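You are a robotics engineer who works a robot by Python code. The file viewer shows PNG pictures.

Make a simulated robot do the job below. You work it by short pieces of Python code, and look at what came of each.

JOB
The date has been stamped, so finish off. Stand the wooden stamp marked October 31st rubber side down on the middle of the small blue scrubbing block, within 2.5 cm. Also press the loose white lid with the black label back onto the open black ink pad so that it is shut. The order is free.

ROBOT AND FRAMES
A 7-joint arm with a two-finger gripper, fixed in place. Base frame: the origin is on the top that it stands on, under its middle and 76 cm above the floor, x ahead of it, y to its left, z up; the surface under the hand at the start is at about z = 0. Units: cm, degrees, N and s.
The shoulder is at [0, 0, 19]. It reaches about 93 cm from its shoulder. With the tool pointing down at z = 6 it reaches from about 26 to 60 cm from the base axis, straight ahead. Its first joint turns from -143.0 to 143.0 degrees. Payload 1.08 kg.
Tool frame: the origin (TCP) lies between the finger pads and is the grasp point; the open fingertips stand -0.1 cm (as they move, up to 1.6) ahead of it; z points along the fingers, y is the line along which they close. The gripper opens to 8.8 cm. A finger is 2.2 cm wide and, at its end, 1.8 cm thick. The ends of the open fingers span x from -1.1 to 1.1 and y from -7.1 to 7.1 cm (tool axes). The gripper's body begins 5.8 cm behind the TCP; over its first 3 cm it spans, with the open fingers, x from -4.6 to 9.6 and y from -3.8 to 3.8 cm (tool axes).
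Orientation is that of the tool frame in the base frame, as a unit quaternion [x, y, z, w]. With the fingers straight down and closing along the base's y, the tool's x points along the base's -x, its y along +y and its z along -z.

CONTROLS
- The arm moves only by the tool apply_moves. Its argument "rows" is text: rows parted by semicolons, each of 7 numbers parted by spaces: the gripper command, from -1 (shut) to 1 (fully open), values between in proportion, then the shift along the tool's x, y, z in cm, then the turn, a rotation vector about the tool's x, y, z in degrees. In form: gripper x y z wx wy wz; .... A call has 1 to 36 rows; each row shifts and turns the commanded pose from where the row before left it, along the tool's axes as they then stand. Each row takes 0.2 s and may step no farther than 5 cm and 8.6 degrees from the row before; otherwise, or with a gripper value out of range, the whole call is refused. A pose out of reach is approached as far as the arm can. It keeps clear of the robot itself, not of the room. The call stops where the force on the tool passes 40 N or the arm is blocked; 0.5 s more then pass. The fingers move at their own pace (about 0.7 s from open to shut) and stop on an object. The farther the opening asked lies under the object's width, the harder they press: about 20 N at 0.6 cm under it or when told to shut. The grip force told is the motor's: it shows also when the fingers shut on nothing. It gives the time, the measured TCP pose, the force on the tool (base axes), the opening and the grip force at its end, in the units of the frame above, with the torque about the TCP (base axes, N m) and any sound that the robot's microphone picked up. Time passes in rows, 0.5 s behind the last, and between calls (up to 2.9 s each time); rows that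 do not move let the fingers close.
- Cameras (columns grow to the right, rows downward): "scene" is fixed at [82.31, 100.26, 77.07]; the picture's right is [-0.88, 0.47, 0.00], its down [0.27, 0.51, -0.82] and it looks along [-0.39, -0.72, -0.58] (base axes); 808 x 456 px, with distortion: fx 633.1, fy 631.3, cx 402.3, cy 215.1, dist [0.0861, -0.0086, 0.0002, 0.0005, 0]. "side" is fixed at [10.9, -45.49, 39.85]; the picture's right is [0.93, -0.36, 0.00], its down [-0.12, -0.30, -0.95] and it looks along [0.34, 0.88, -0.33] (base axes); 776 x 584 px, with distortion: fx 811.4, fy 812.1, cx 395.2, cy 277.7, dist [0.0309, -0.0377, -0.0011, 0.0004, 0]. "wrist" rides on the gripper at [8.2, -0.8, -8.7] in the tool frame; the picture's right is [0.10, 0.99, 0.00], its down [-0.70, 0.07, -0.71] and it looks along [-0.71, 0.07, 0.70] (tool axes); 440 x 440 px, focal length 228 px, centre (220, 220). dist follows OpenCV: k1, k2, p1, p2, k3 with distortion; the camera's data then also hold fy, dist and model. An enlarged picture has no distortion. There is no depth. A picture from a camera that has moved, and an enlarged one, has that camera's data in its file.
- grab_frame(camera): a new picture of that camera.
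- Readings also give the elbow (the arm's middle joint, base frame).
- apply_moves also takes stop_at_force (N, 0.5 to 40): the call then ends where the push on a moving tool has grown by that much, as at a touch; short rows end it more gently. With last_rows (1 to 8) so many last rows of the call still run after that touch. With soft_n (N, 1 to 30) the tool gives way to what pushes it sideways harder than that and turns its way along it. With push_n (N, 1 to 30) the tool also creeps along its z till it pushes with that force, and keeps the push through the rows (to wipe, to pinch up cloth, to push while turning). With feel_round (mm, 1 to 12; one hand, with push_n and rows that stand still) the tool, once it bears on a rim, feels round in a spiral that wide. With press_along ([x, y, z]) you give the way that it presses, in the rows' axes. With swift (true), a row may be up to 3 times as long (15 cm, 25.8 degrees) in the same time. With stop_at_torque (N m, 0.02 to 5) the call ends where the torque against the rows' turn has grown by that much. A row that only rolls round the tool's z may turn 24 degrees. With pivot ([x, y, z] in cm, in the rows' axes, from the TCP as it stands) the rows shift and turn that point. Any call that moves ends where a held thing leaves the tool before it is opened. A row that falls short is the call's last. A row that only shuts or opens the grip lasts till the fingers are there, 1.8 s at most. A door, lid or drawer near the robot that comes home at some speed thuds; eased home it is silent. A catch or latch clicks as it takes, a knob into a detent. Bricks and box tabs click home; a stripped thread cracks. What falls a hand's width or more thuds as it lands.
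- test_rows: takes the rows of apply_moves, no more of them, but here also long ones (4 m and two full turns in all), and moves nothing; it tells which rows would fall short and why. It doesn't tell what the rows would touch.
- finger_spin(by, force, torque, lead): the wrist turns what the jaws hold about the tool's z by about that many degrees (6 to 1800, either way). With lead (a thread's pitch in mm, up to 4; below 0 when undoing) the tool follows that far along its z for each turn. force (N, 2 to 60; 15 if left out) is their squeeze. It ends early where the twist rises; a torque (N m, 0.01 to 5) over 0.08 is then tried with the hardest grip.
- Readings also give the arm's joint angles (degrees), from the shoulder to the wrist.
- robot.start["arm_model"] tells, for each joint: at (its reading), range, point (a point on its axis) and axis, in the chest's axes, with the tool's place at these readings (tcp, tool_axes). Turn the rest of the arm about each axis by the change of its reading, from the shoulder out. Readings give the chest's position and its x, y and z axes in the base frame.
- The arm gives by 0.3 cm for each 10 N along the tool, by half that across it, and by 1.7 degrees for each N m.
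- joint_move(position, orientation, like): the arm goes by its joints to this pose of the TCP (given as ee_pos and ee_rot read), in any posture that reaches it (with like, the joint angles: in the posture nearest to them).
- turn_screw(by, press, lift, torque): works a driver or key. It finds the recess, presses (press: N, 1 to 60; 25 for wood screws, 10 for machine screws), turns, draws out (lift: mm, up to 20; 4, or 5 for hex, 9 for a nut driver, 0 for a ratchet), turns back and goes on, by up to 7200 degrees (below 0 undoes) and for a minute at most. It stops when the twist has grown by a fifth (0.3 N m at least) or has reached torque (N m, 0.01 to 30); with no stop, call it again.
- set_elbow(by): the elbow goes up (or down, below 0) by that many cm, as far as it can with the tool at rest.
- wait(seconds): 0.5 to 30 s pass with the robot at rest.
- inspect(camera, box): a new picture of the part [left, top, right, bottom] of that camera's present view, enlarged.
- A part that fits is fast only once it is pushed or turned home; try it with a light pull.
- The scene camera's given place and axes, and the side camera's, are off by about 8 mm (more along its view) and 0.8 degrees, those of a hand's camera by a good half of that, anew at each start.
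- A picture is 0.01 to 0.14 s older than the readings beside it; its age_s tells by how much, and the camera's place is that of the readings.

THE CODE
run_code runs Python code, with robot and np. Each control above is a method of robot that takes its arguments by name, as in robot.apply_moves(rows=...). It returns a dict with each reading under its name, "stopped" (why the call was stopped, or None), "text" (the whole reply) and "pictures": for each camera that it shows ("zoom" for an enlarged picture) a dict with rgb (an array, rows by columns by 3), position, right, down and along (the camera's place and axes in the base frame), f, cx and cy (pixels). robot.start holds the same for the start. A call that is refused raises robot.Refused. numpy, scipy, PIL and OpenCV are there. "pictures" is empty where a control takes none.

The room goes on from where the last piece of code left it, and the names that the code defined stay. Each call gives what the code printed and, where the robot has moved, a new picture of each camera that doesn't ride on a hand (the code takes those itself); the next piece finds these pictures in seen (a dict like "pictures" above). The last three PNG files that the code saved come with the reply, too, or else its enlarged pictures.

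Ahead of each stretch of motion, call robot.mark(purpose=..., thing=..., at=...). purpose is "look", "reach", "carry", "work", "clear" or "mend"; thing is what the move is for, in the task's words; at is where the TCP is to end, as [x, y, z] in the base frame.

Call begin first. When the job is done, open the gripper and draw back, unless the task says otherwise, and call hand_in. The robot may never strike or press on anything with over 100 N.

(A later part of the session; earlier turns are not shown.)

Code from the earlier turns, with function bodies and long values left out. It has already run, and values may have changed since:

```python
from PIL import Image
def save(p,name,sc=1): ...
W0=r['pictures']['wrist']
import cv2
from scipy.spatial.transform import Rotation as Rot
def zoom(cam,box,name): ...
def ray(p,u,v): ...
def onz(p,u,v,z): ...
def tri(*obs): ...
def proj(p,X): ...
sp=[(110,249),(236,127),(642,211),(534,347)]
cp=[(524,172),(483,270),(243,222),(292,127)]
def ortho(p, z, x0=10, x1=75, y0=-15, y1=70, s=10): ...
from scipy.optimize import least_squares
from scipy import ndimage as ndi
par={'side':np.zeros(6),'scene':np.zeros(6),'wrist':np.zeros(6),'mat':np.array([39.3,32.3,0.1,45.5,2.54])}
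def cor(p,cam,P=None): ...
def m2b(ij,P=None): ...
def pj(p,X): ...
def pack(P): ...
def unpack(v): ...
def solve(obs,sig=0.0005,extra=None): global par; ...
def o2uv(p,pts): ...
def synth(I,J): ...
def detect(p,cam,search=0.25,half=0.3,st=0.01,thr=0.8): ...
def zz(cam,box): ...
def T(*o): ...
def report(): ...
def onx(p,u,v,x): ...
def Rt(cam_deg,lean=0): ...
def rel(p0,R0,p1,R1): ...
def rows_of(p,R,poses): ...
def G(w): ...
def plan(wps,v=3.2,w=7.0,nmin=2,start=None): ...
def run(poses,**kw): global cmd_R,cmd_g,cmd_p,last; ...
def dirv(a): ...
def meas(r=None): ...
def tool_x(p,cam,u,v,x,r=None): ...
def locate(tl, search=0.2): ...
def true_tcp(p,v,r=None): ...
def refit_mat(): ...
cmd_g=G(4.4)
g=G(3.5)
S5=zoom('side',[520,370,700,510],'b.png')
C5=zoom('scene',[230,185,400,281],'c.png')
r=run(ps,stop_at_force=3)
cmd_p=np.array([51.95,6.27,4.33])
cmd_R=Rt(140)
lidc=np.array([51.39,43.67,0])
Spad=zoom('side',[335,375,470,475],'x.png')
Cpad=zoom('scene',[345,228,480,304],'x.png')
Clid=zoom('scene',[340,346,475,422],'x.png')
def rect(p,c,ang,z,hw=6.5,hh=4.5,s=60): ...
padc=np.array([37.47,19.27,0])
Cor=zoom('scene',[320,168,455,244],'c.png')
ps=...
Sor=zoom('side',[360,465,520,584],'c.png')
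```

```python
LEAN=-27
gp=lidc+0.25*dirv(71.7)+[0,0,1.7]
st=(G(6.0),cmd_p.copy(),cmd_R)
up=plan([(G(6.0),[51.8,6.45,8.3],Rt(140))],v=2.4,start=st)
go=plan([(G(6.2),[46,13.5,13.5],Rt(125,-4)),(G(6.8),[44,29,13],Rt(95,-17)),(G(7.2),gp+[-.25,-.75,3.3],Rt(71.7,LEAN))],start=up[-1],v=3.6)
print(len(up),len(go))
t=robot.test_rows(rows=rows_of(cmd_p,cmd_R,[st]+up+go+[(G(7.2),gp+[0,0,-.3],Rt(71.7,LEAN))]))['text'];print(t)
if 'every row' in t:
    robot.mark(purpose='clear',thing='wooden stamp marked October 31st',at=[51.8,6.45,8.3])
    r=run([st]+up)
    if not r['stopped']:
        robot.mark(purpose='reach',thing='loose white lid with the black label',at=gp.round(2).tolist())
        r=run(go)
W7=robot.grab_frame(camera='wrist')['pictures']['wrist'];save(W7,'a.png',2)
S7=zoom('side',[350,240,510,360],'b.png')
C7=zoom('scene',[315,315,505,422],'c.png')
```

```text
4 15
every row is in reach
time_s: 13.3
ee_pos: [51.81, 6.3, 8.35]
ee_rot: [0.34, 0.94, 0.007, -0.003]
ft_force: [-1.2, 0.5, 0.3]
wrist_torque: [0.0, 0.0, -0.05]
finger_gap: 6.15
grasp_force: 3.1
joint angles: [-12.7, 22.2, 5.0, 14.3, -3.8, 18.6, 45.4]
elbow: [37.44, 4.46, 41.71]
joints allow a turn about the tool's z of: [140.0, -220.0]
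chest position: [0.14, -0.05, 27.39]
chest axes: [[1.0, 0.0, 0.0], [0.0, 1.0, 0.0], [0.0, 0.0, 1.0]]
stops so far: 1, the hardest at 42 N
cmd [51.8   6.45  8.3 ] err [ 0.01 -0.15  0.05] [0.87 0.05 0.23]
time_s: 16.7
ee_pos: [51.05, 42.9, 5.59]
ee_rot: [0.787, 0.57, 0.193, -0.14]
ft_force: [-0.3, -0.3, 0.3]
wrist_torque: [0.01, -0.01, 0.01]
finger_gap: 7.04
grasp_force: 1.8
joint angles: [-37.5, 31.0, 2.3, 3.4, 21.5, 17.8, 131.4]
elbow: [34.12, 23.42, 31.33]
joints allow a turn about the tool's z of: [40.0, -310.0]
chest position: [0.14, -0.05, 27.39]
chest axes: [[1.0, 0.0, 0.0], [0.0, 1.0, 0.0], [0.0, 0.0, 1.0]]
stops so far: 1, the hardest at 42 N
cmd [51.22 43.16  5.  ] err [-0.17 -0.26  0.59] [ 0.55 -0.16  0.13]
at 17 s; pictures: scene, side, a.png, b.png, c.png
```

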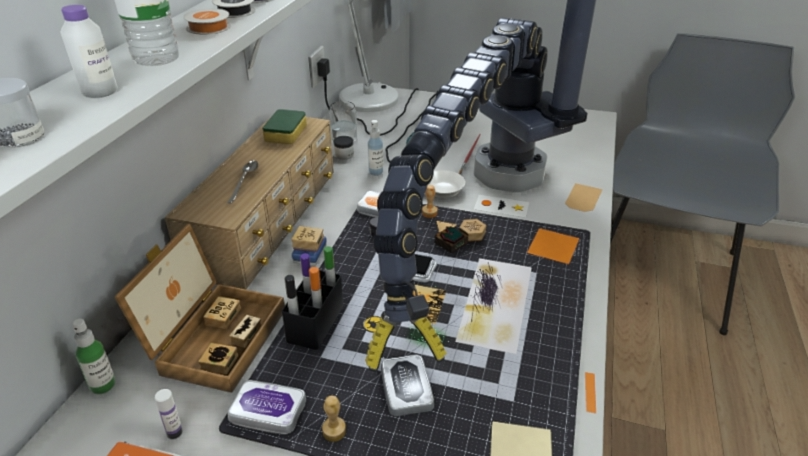

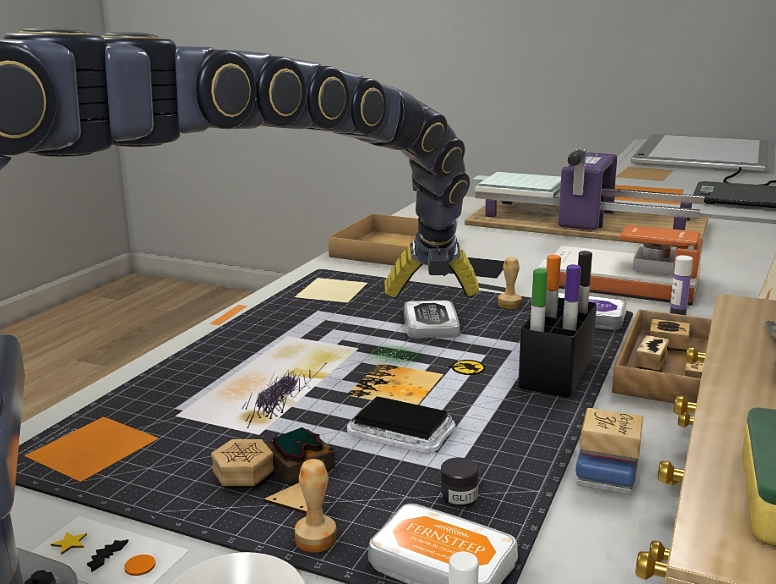

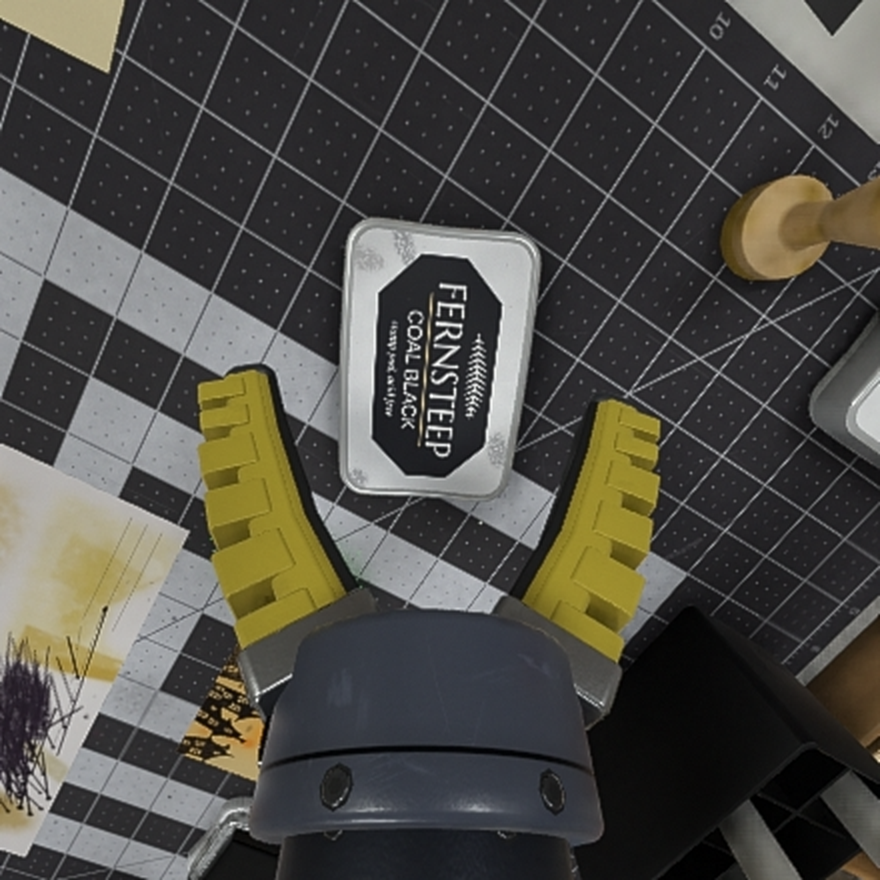

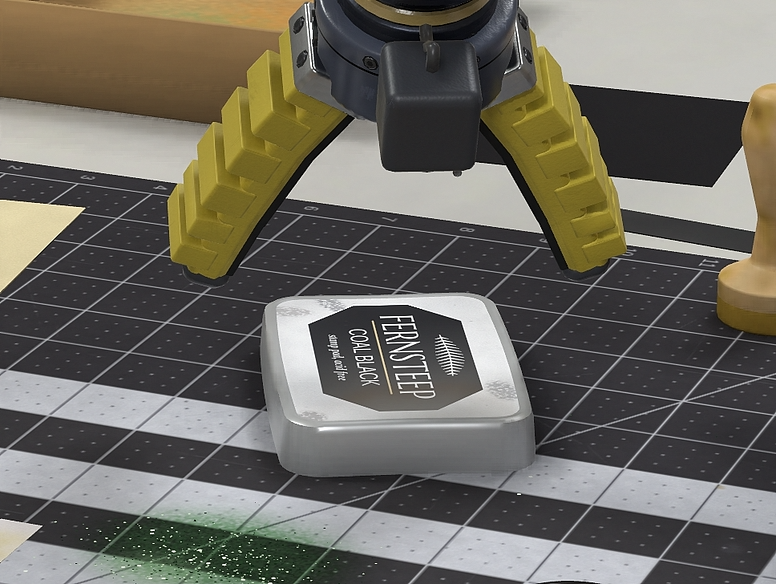

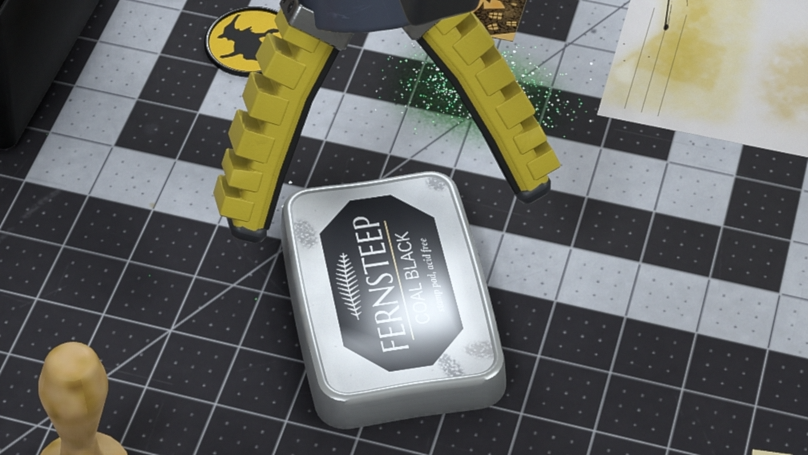

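```python
Mc=lambda q:np.stack([q['right'],q['down'],q['along']],1)
P0,R0=meas(robot.start)
he_R=R0.inv()*Rot.from_matrix(Mc(W0)); he_p=R0.inv().apply(W0['position']-P0)
def read_from(p):
    R=Rot.from_matrix(Mc(p))*he_R.inv(); return {'ee_pos':p['position']-R.apply(he_p),'ee_rot':R.as_quat()}
def where(name):
    tl=[('wrist',zz('wrist',[x,y,x+180,y+180])) for x,y in ((0,0),(130,0),(260,0),(260,130),(0,130))]
    rd=read_from(tl[0][1]); par[name]=locate(tl,0.25); print('read now',rd['ee_pos'])
    Pt,Rr=true_tcp(tl[0][1],par[name],rd); print('true-cmd',Pt-cmd_p,np.degrees((Rr*cmd_R.inv()).as_rotvec()))
    return Pt,Rr,rd
refit_mat()
Pt,Rr,rd=where('w7')
print(robot.grab_frame(camera='wrist')['text'])
Wl=zoom('wrist',[120,85,320,285],'a.png');save(Wl,'a.png',2)
for nm,s,c in [('tip -y',(208,283),(533,200)),('tip +y',(590,278),(248,240)),('ridge -y',(171,262),(560,165)),('ridge +y',(627,258),(214,215))]:
    X=T(('side',S7,*s),('scene',C7,*c));print(nm,X,Rr.inv().apply(X[0]-Pt))
Sa=zoom('side',[370,265,500,345],'b.png')
Image.fromarray(rect(cor(Wl,'w7'),lidc,71.7,1.52)).save('c.png')
```

```text
mat shift [ 0. -0.  0.] 430 [0.14 0.64]
n 40 res [0.2  0.74]
read now [51.18 42.88  5.64]
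true tcp [51.12 42.85  5.45] minus read [-0.05 -0.03 -0.19] rot [0.06 0.11 0.05]
true-cmd [-0.09 -0.3   0.45] [ 0.68 -0.19  0.1 ]
taken
tip -y (array([46.34, 44.71,  3.95]), [0.11, 0.11]) [-0.46 -5.12  1.45]
tip +y (array([55.93, 41.45,  3.88]), [0.12, 0.12]) [-0.59  5.01  1.46]
ridge -y (array([45.14, 44.42,  4.81]), [0.16, 0.16]) [-0.64 -6.17  0.39]
ridge +y (array([56.66, 40.54,  4.65]), [0.01, 0.01]) [-0.79  5.98  0.49]
at 17 s; pictures: a.png, b.png, c.png
```

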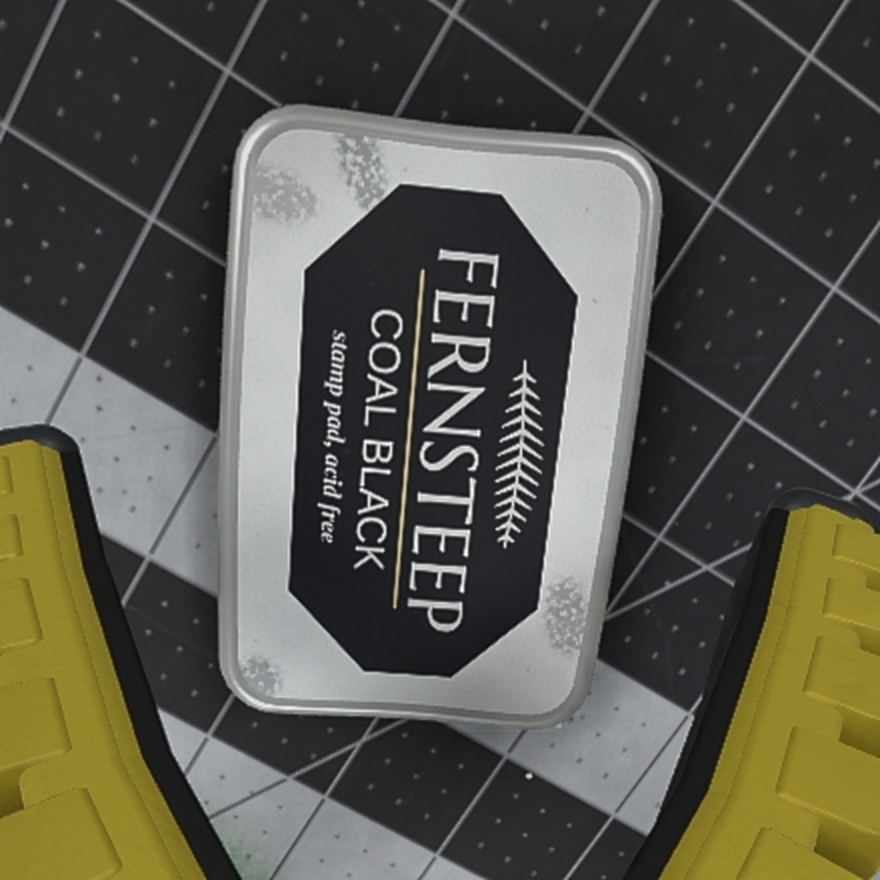

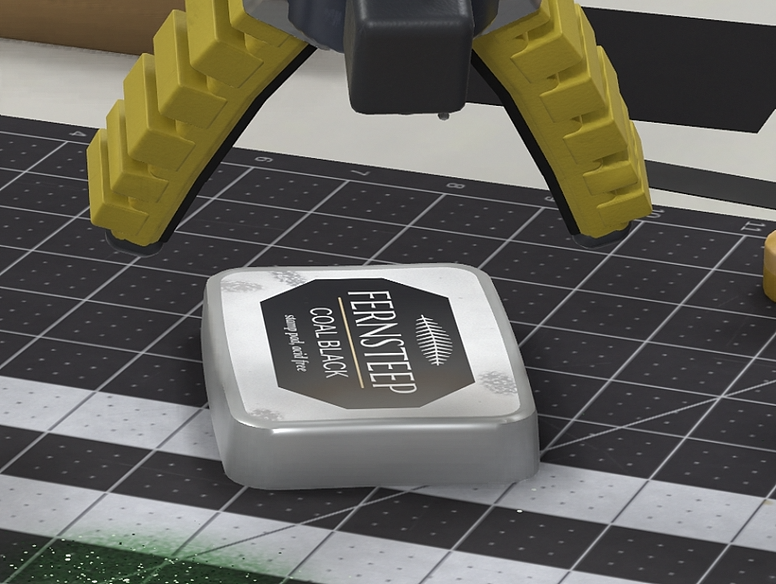

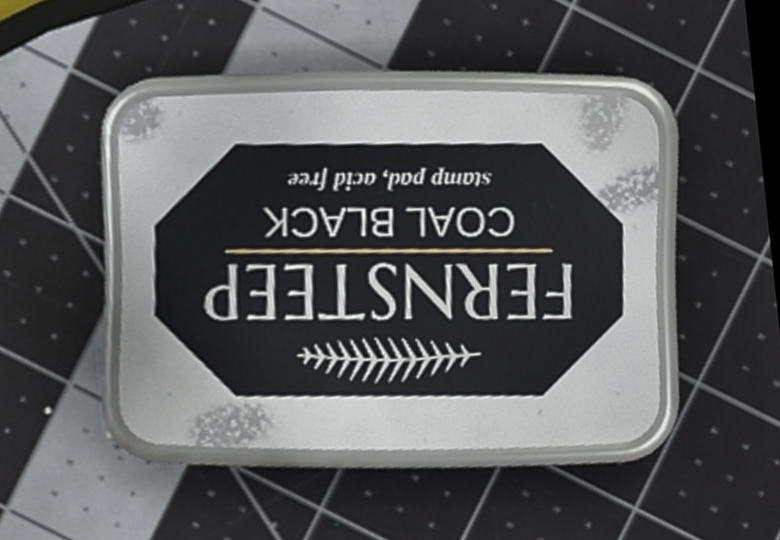

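```python
gp=np.array([51.62,44.36,1.3])
ps=plan([(G(7.0),gp,Rt(71.65,LEAN))],v=1.2)
ps=[(cmd_g,a[1],a[2]) for a in ps]
t=robot.test_rows(rows=rows_of(cmd_p,cmd_R,ps))['text'];print(t)
if 'every row' in t:
    robot.mark(purpose='reach',thing='loose white lid with the black label',at=[51.55,44.1,1.9])
    r=run(ps,stop_at_force=5)
    Pt,Rr,rd=where('w8')
    print('lid in tool',Rr.inv().apply(lidc+[0,0,1.52]-Pt))
    W8=zoom('wrist',[110,75,330,295],'a.png');save(W8,'a.png',2)
    S8=zoom('side',[365,270,500,370],'b.png')
    C8=zoom('scene',[330,340,490,430],'c.png')
```

```text
every row is in reach
time_s: 19.0
ee_pos: [51.35, 44.11, 1.83]
ee_rot: [0.786, 0.57, 0.194, -0.141]
ft_force: [0.2, -0.8, -0.5]
wrist_torque: [0.01, 0.05, 0.01]
finger_gap: 7.04
grasp_force: 2.5
joint angles: [-37.0, 37.1, 1.4, -4.7, 19.1, 22.0, 138.2]
elbow: [33.22, 23.68, 23.86]
joints allow a turn about the tool's z of: [0.0, 0.0]
chest position: [0.14, -0.05, 27.39]
chest axes: [[1.0, 0.0, 0.0], [0.0, 1.0, 0.0], [0.0, 0.0, 1.0]]
stops so far: 1, the hardest at 42 N
cmd [51.62 44.36  1.3 ] err [-0.27 -0.25  0.53] [ 0.72 -0.21  0.26]
n 23 res [0.15 0.79]
read now [51.5  44.15  1.92]
true tcp [51.39 44.06  1.8 ] minus read [-0.12 -0.09 -0.12] rot [0.03 0.03 0.  ]
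true-cmd [-0.23 -0.3   0.5 ] [ 0.68 -0.29  0.17]
lid in tool [-0.45  0.12  0.07]
at 19 s; pictures: scene, side, a.png, b.png, c.png
```

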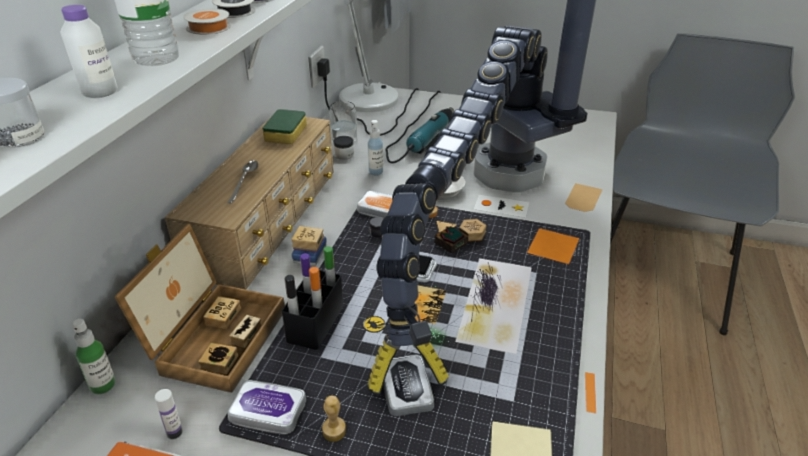

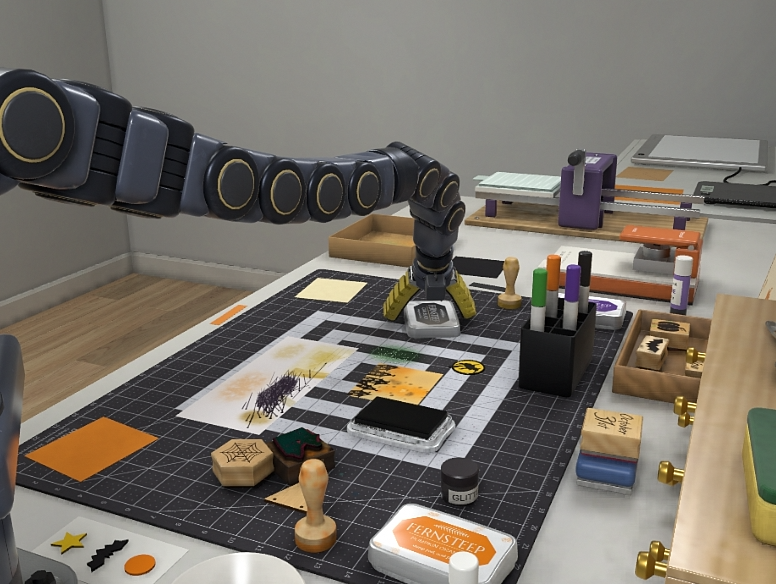

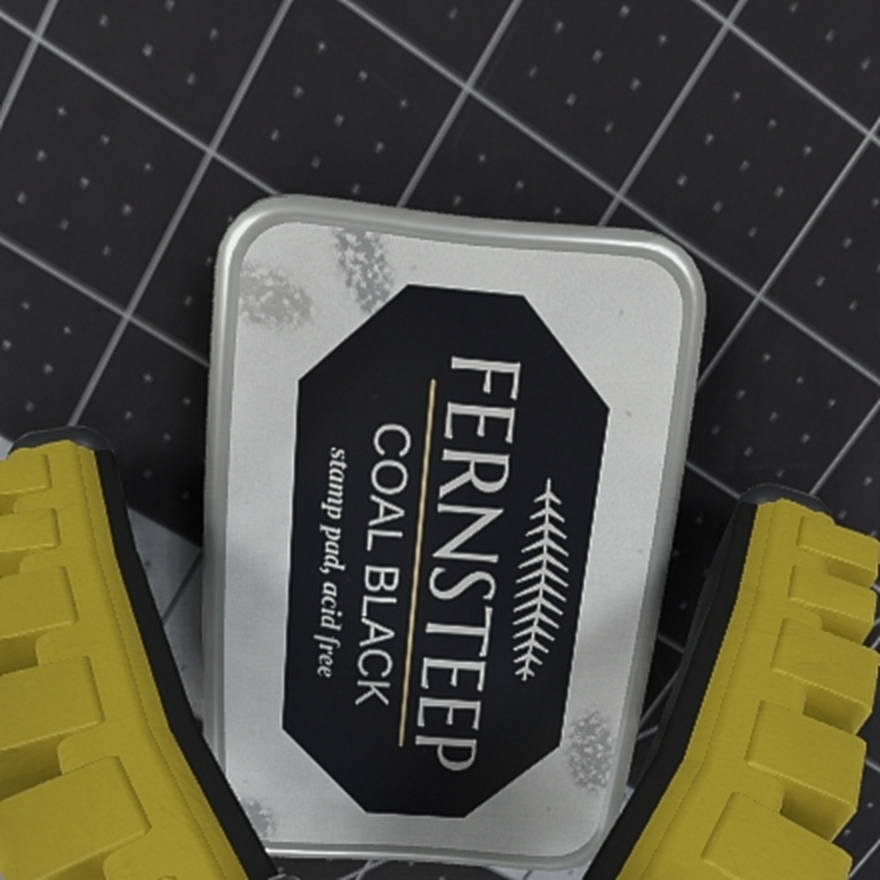

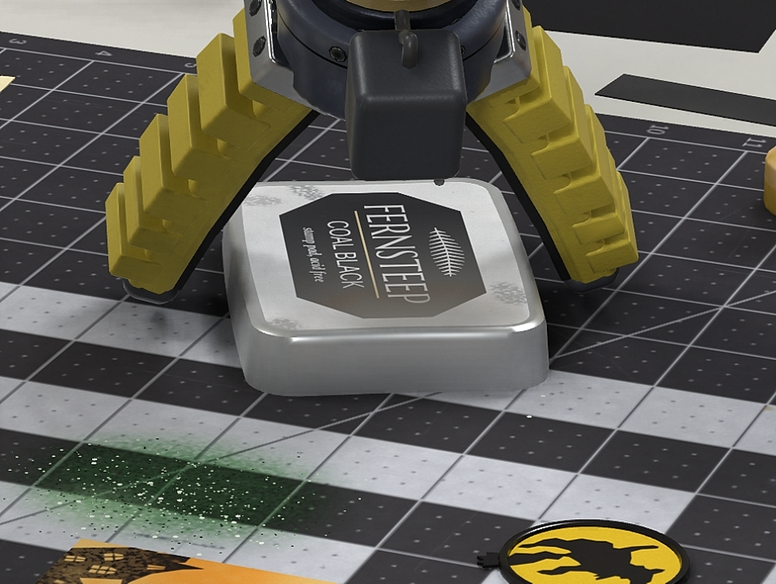

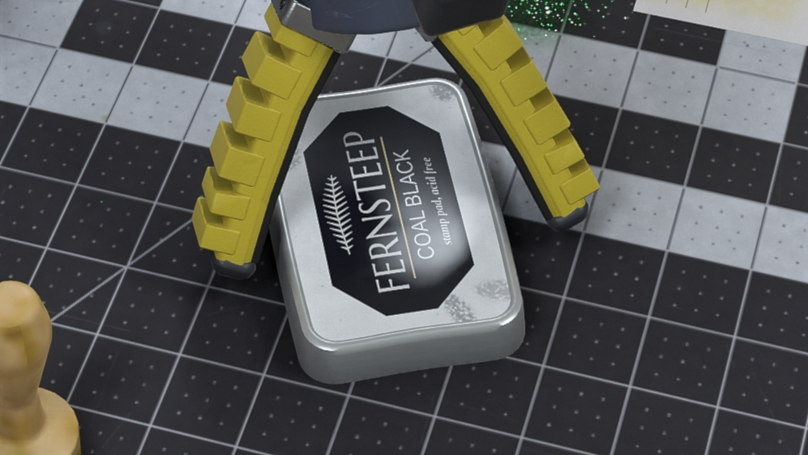

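```python
g=G(5.0)
r=run([(g,cmd_p.copy(),cmd_R)])
W9=zoom('wrist',[110,75,330,295],'a.png');save(W9,'a.png',2)
S9=zoom('side',[365,270,500,370],'b.png')
C9=zoom('scene',[330,340,490,430],'c.png')
```

```text
time_s: 19.7
ee_pos: [51.36, 44.11, 1.87]
ee_rot: [0.786, 0.569, 0.195, -0.141]
ft_force: [0.6, -0.6, 1.7]
mean force: [0.08, -0.01, 0.66]
wrist_torque: [-0.01, 0.03, -0.02]
finger_gap: 5.91
grasp_force: 16.6
joint angles: [-37.0, 37.1, 1.4, -4.7, 19.1, 22.0, 138.2]
elbow: [33.38, 23.63, 23.94]
joints allow a turn about the tool's z of: [0.0, 0.0]
chest position: [0.14, -0.05, 27.39]
chest axes: [[1.0, 0.0, 0.0], [0.0, 1.0, 0.0], [0.0, 0.0, 1.0]]
stops so far: 1, the hardest at 42 N
cmd [51.62 44.36  1.3 ] err [-0.26 -0.25  0.57] [ 0.81 -0.28  0.15]
at 20 s; pictures: scene, side, a.png, b.png, c.png
```

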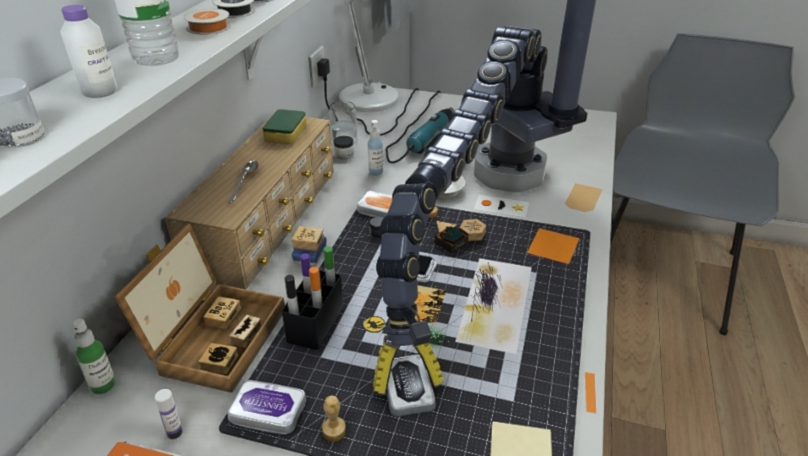

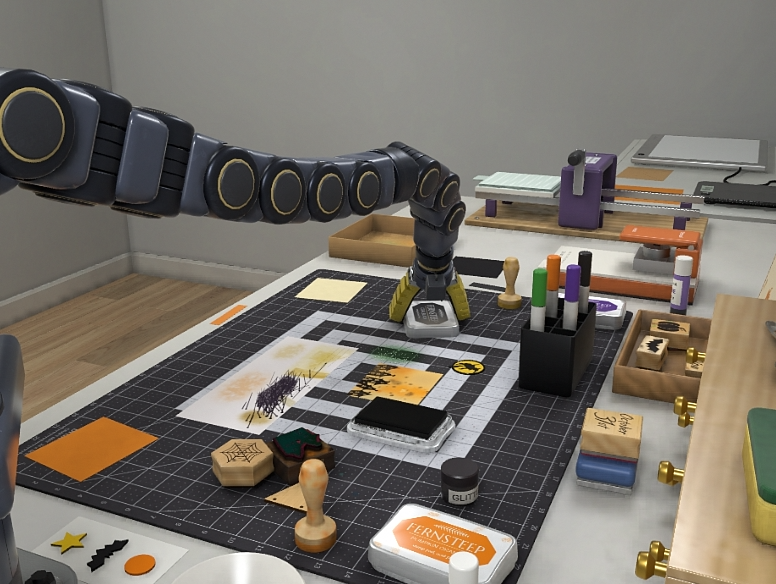

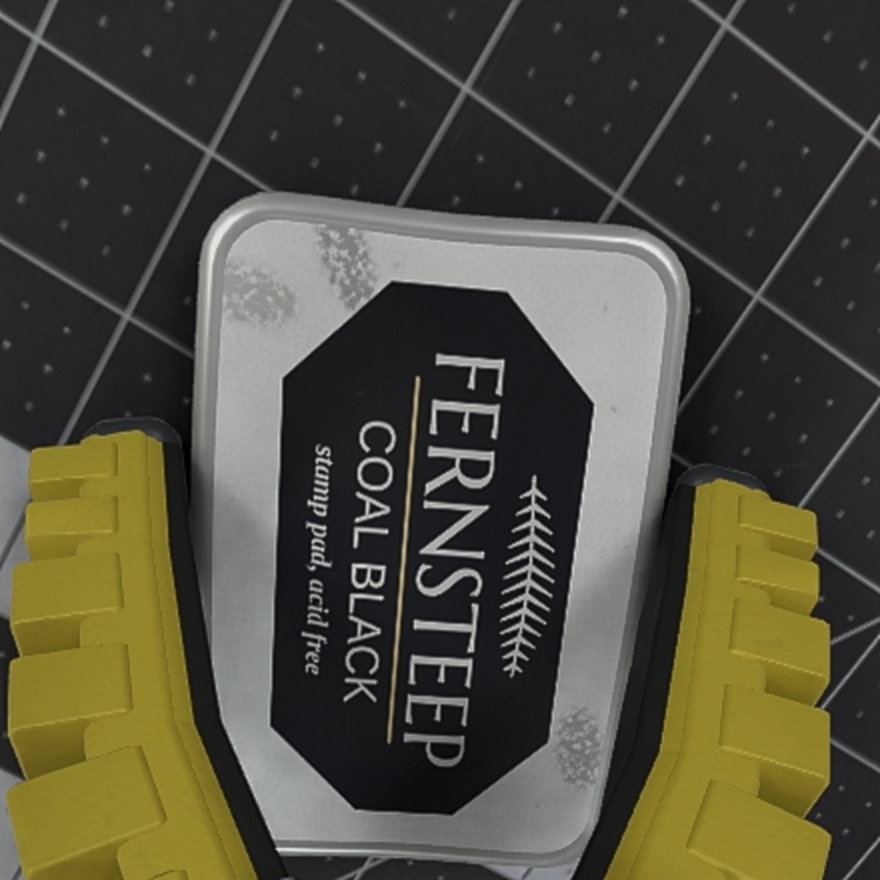

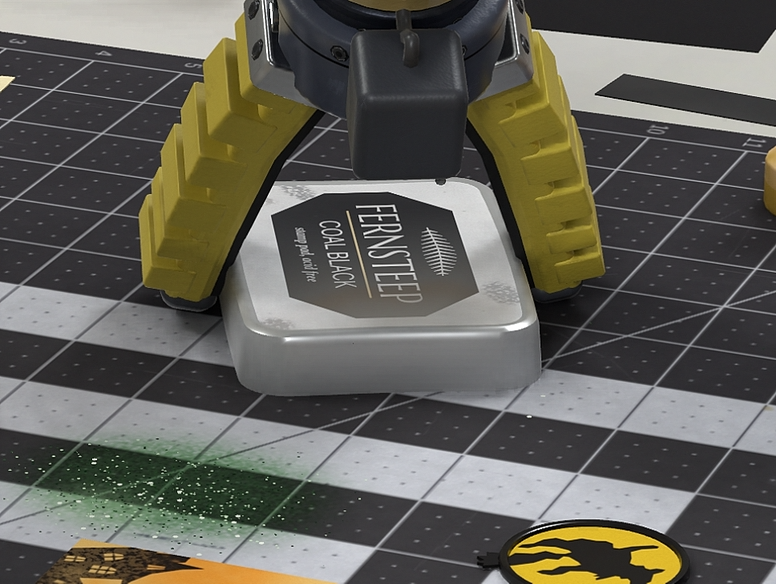

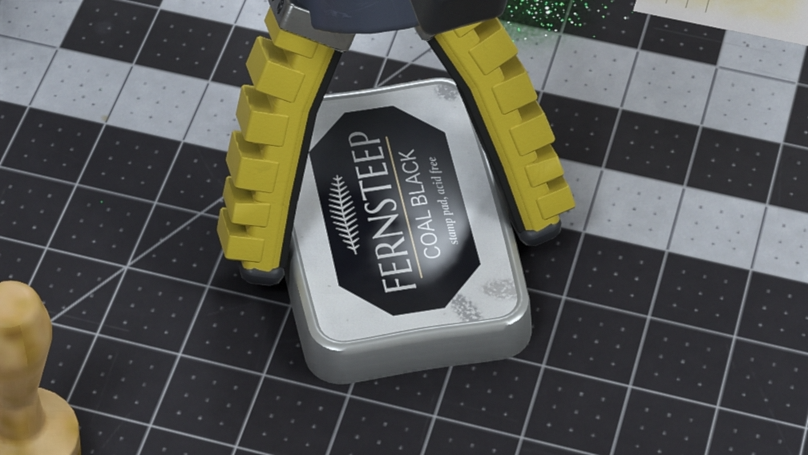

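```python
hp=padc+0.37*dirv(133.8)+[0.05,0.3,4.7]
ps=plan([(g,[51.3,43.9,4.0],Rt(73,LEAN)),(g,[44.5,32,6.0],Rt(103,LEAN)),(g,hp,Rt(133.7,LEAN))],v=2.6,w=6)
t=robot.test_rows(rows=rows_of(cmd_p,cmd_R,ps))['text'];print(len(ps),t)
if 'every row' in t:
    robot.mark(purpose='carry',thing='loose white lid with the black label',at=[round(hp[0],2),round(hp[1],2),2.5])
    r=run(ps)
    Pt,Rr,rd=where('w10')
    W10=zoom('wrist',[100,75,340,315],'a.png');save(W10,'a.png',2)
    S10=zoom('side',[325,350,485,470],'b.png')
    C10=zoom('scene',[335,212,495,302],'c.png')
```

```text
14 every row is in reach
time_s: 23.0
ee_pos: [37.19, 19.42, 4.92]
ee_rot: [0.381, 0.893, 0.099, -0.217]
ft_force: [0.1, -0.1, 0.5]
wrist_torque: [-0.02, 0.04, 0.04]
finger_gap: 5.83
grasp_force: 19.7
joint angles: [-12.5, 21.3, -2.0, 20.6, 33.9, 17.5, 36.6]
elbow: [35.13, 9.41, 39.64]
joints allow a turn about the tool's z of: [130.0, -210.0]
chest position: [0.14, -0.05, 27.39]
chest axes: [[1.0, 0.0, 0.0], [0.0, 1.0, 0.0], [0.0, 0.0, 1.0]]
stops so far: 1, the hardest at 42 N
cmd [37.26 19.84  4.7 ] err [-0.07 -0.42  0.22] [ 0.89 -0.06 -0.07]
n 33 res [0.38 1.22]
read now [37.18 19.69  5.01]
true tcp [37.27 19.54  4.79] minus read [ 0.09 -0.15 -0.22] rot [0.05 0.14 0.07]
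true-cmd [ 0.01 -0.3   0.09] [ 1.01 -0.06 -0.03]
at 23 s; pictures: scene, side, a.png, b.png, c.png
```

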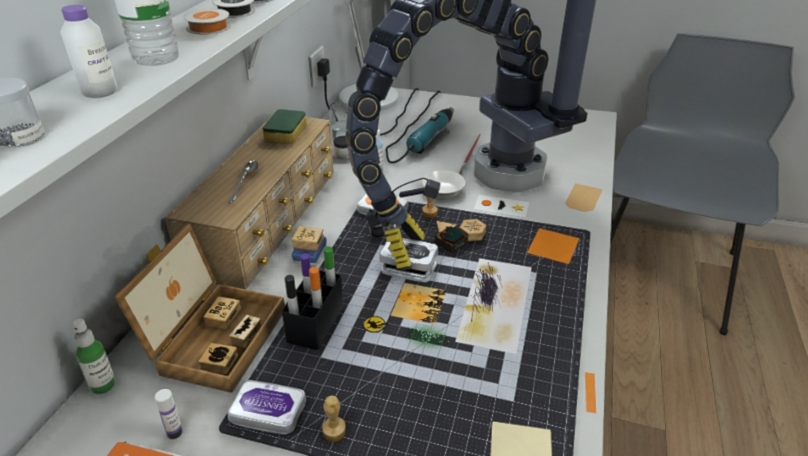

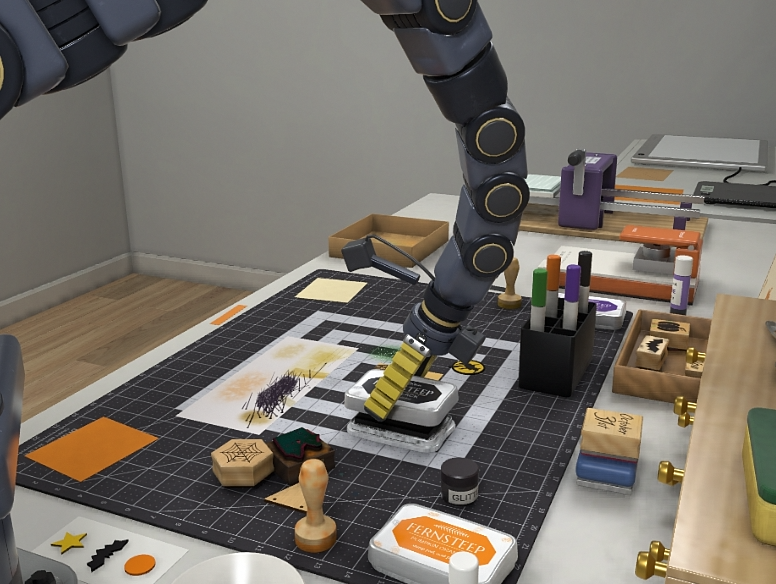

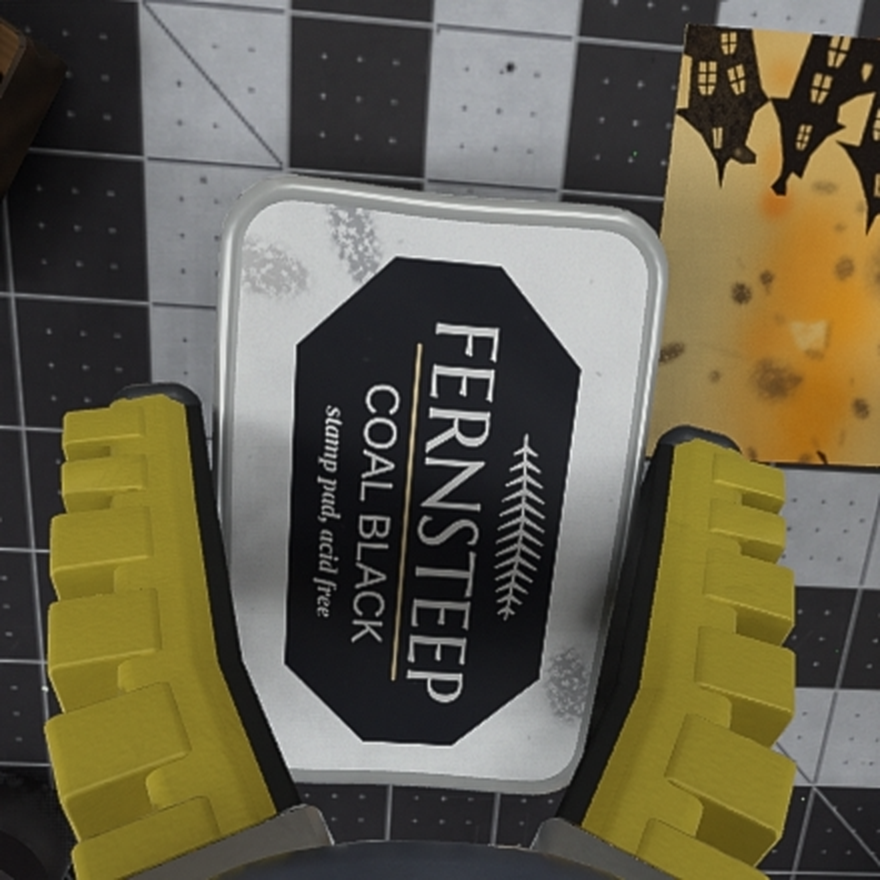

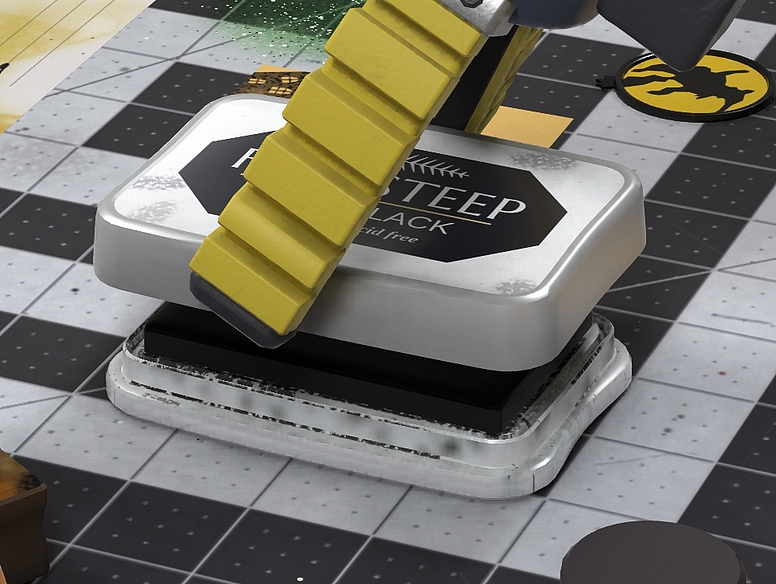

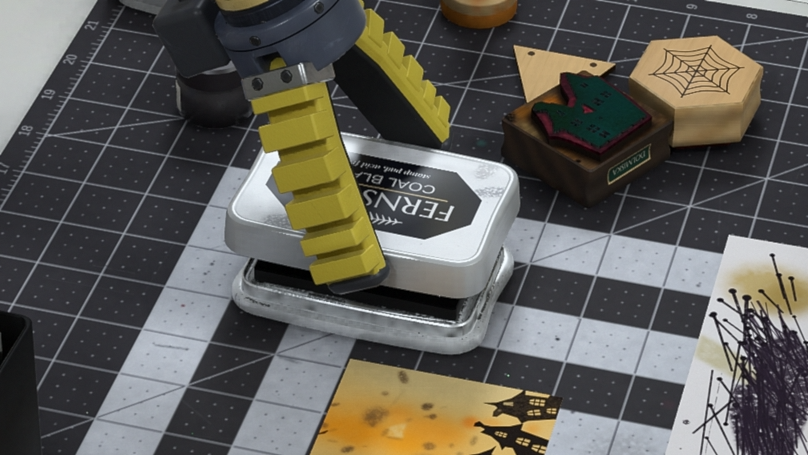

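```python
OCT=np.array([(-2.55,2.1,0),(2.55,2.1,0),(3.9,.8,0),(3.9,-.8,0),(2.55,-2.1,0),(-2.55,-2.1,0),(-3.9,-.8,0),(-3.9,.8,0)])
def lidR(v): return Rot.from_euler('ZYX',v[3:6],degrees=True)
def edge_obs(p,X0,X1,n=14,rad=5,minc=35):
    g=cv2.GaussianBlur(cv2.cvtColor(np.asarray(p['rgb']).astype(np.uint8),cv2.COLOR_RGB2GRAY).astype(np.float32),(0,0),0.8)
    rgb=np.asarray(p['rgb']).astype(int)
    ts=np.linspace(.12,.88,n);X=X0+ts[:,None]*(X1-X0);uv=pj(p,X);d=uv[-1]-uv[0];d/=np.linalg.norm(d);nr=np.array([-d[1],d[0]])
    s=np.arange(-rad,rad+.01,.1);out=[]
    for t,q in zip(ts,uv):
        pts=q+s[:,None]*nr
        if pts.min()<1 or pts[:,0].max()>g.shape[1]-2 or pts[:,1].max()>g.shape[0]-2: continue
        c=rgb[pts[:,1].astype(int),pts[:,0].astype(int)]
        if (c[:,0]-c[:,2]).max()>45: continue
        pr=ndi.map_coordinates(g,[pts[:,1]-.5,pts[:,0]-.5],order=1);gr=np.abs(ndi.gaussian_filter1d(pr,5,order=1));k=gr.argmax()
        if abs(pr[0]-pr[-1])<minc or k<8 or k>len(s)-9: continue
        out.append((t,pts[k],nr))
    return out
def fit_lid(pics,v0):
    v=np.array(v0,float)
    for rad in (9,5,3):
        ob=[];X=lidR(v).apply(OCT)+v[:3]
        for p in pics:
            for i in range(8):
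                for t,q,nr in edge_obs(p,X[i],X[(i+1)%8],rad=rad): ob.append((p,OCT[i]+t*(OCT[(i+1)%8]-OCT[i]),q,nr))
        def res(v):
            R=lidR(v);return np.array([(pj(p,R.apply(m)+v[:3])[0]-q)@nr for p,m,q,nr in ob])
        s=least_squares(res,v,loss='cauchy',f_scale=0.7);v=s.x
    print('lid',np.round(v,2),len(ob),np.percentile(abs(s.fun),[50,90]));return v
pts=[(cor(W10,'w10'),i,np.array(q)/2) for i,q in enumerate([(285,662),(296,346),(396,257),(502,267),(581,371),(540,678),(453,745),(364,741)])]
pts+=[(cor(S10,'side'),i,q) for i,q in [(0,(463,263)),(2,(178,172)),(3,(211,143)),(5,(529,170)),(6,(568,210)),(7,(541,246))]]
pts+=[(cor(C10,'scene'),i,q) for i,q in [(1,(456,172)),(2,(481,199)),(3,(469,224)),(4,(426,239))]]
s=least_squares(lambda v:np.concatenate([pj(p,lidR(v).apply(OCT[i])+v[:3])[0]-q for p,i,q in pts]),[37.5,19.3,4.5,133.8,0,0]);print(s.x,abs(s.fun).max())
vl=fit_lid([cor(W10,'w10'),cor(S10,'side'),cor(C10,'scene')],s.x)
Pd=np.array([T(('side',Spad,*a),('scene',Cpad,*b))[0] for a,b in zip(sp,cp)])
def overlay(p,polys,name,sc=1):
    im=np.ascontiguousarray(np.asarray(p['rgb']).astype(np.uint8)); im=(255*(im/255)**0.6).astype(np.uint8)
    im=cv2.resize(im,None,fx=sc,fy=sc,interpolation=cv2.INTER_CUBIC)
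    for X in polys: cv2.polylines(im,[np.round((pj(p,X)*sc-.5)*16).astype(np.int32)],True,(255,0,0),1,cv2.LINE_AA,4)
    Image.fromarray(im).save(name)
def box(c,ang,a,b,z): return np.array([np.r_[c[:2],z]+s*a*dirv(ang)+t*b*dirv(ang+90) for s,t in((1,1),(1,-1),(-1,-1),(-1,1))])
B=[box(padc,133.8,3.86,2.5,1.8),box(padc,133.8,3.86,2.5,1.25)]
overlay(cor(Spad,'side'),B,'a.png',1.5);overlay(cor(Cpad,'scene'),B,'b.png',1.5);overlay(cor(S10,'side'),B,'c.png',1.5)
```

```text
[ 37.52  19.25   4.43 135.    -0.08  -0.83] 11.464869792379886
lid [ 37.48  19.25   4.44 133.84   0.21  -0.62] 280 [0.25 0.81]
at 23 s; pictures: a.png, b.png, c.png
```

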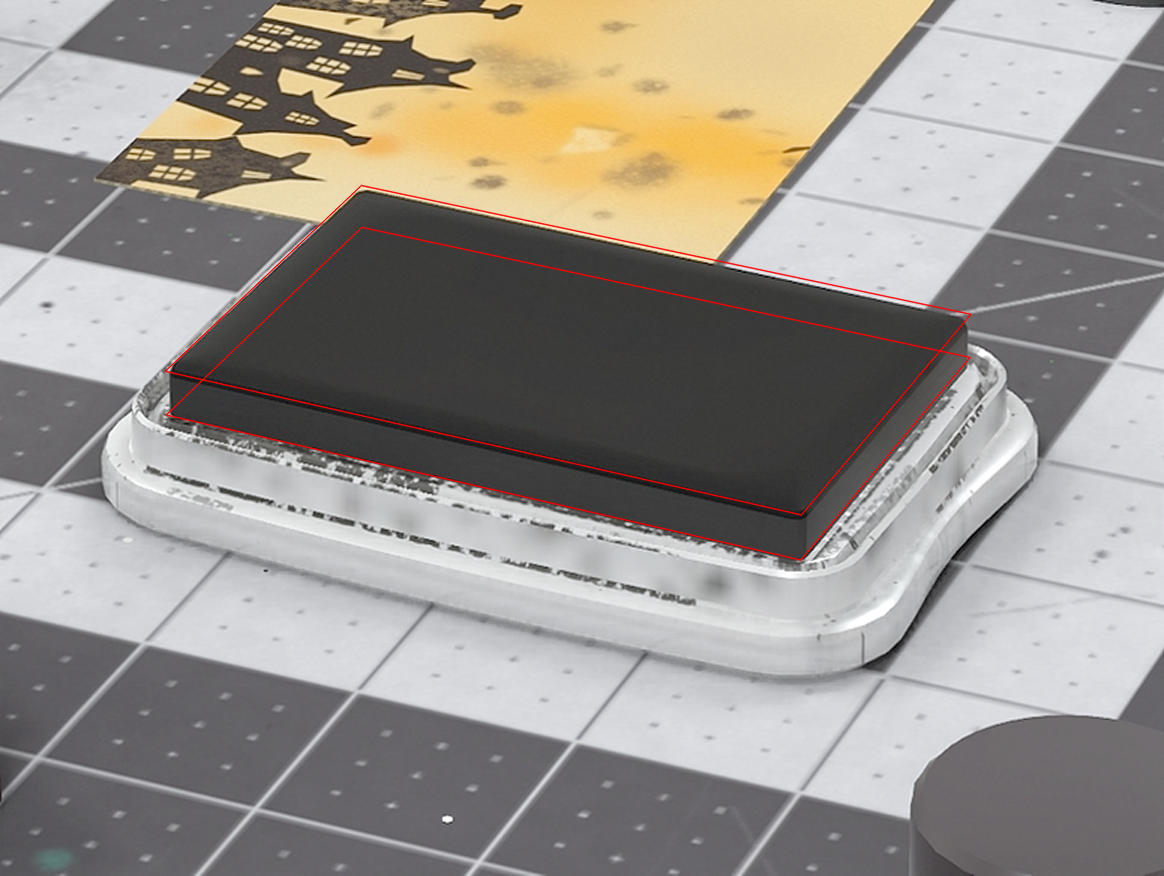

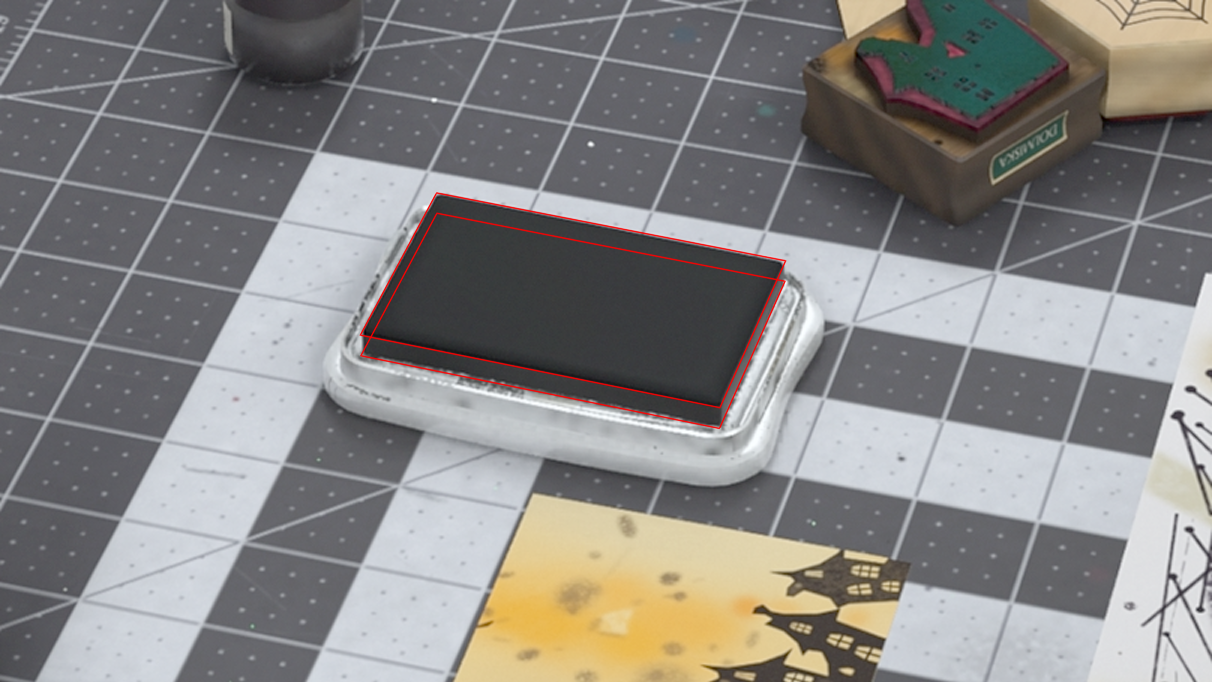

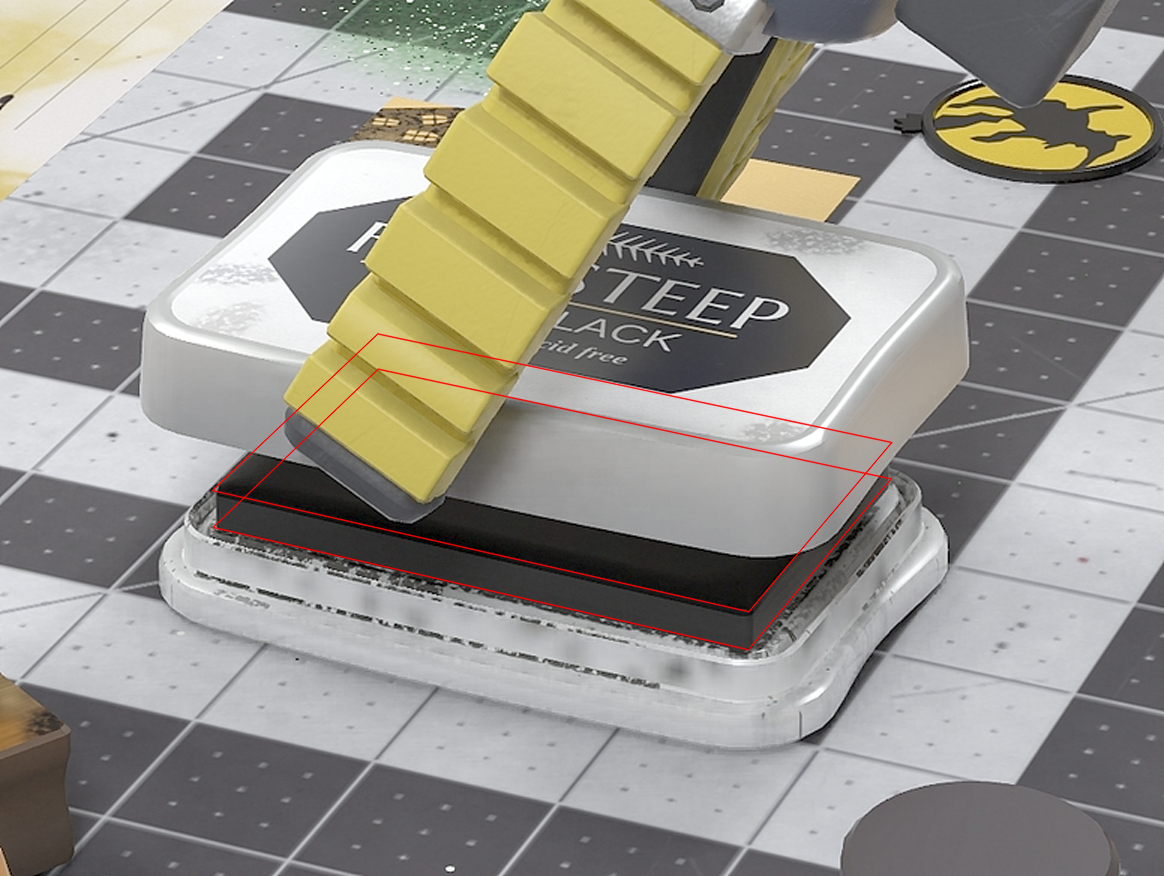

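```python
dR=lidR([0,0,0,133.8,0,0])*lidR(vl).inv()
Rn=dR*cmd_R
pn=cmd_p+(np.r_[padc[:2],vl[2]]+dR.apply(Pt-vl[:3])-Pt)
print(pn)
ps=[(g,pn-[0,0,d],Rn) for d in (0.35,0.8,1.2,1.5,1.7,1.85,2.0,2.15,2.3,2.4)]
r=run(ps,stop_at_force=4)
if r['stopped']: cmd_p=np.r_[pn[:2],r['ee_pos'][2]]
def look(tag,z0):
    global Pt,Rr,vl
    Pt,Rr,rd=where(tag)
    W=zoom('wrist',[100,75,340,315],'a.png');save(W,'a.png',2)
    S=zoom('side',[330,365,475,474],'b.png')
    C=zoom('scene',[342,225,477,301],'c.png')
    v0=np.r_[Pt+lid_off,133.8,0,0]
    vl=fit_lid([cor(W,tag),cor(S,'side'),cor(C,'scene')],v0)
    return W,S,C
lid_off=vl[:3]-Pt
W11,S11,C11=look('w11',0)
```

```text
[37.26 19.86  4.7 ]
time_s: 25.7
ee_pos: [37.16, 19.62, 2.59]
ee_rot: [0.381, 0.893, 0.095, -0.218]
ft_force: [-0.1, -0.1, 0.2]
wrist_torque: [0.01, 0.02, -0.01]
finger_gap: 5.86
grasp_force: 19.8
joint angles: [-12.7, 22.6, -2.0, 20.0, 33.9, 17.0, 36.4]
elbow: [35.75, 9.62, 38.22]
joints allow a turn about the tool's z of: [130.0, -210.0]
chest position: [0.14, -0.05, 27.39]
chest axes: [[1.0, 0.0, 0.0], [0.0, 1.0, 0.0], [0.0, 0.0, 1.0]]
stops so far: 1, the hardest at 42 N
stopped in row 10: the force on the tool changed by as much as was asked; the commanded pose now lies on the row's line, as far along as the tool got
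cmd [37.26 19.86  2.3 ] err [-0.1  -0.24  0.29] [ 0.8  -0.37  0.08]
n 20 res [0.28 1.51]
read now [37.16 19.79  2.72]
true tcp [37.27 19.64  2.56] minus read [ 0.11 -0.14 -0.16] rot [0.1  0.02 0.07]
true-cmd [ 0.01 -0.21 -0.03] [ 0.85 -0.38 -0.01]
lid [ 37.47  19.35   2.23 133.79   0.1   -0.12] 288 [0.2  0.63]
at 26 s; pictures: scene, side, a.png, b.png, c.png
```

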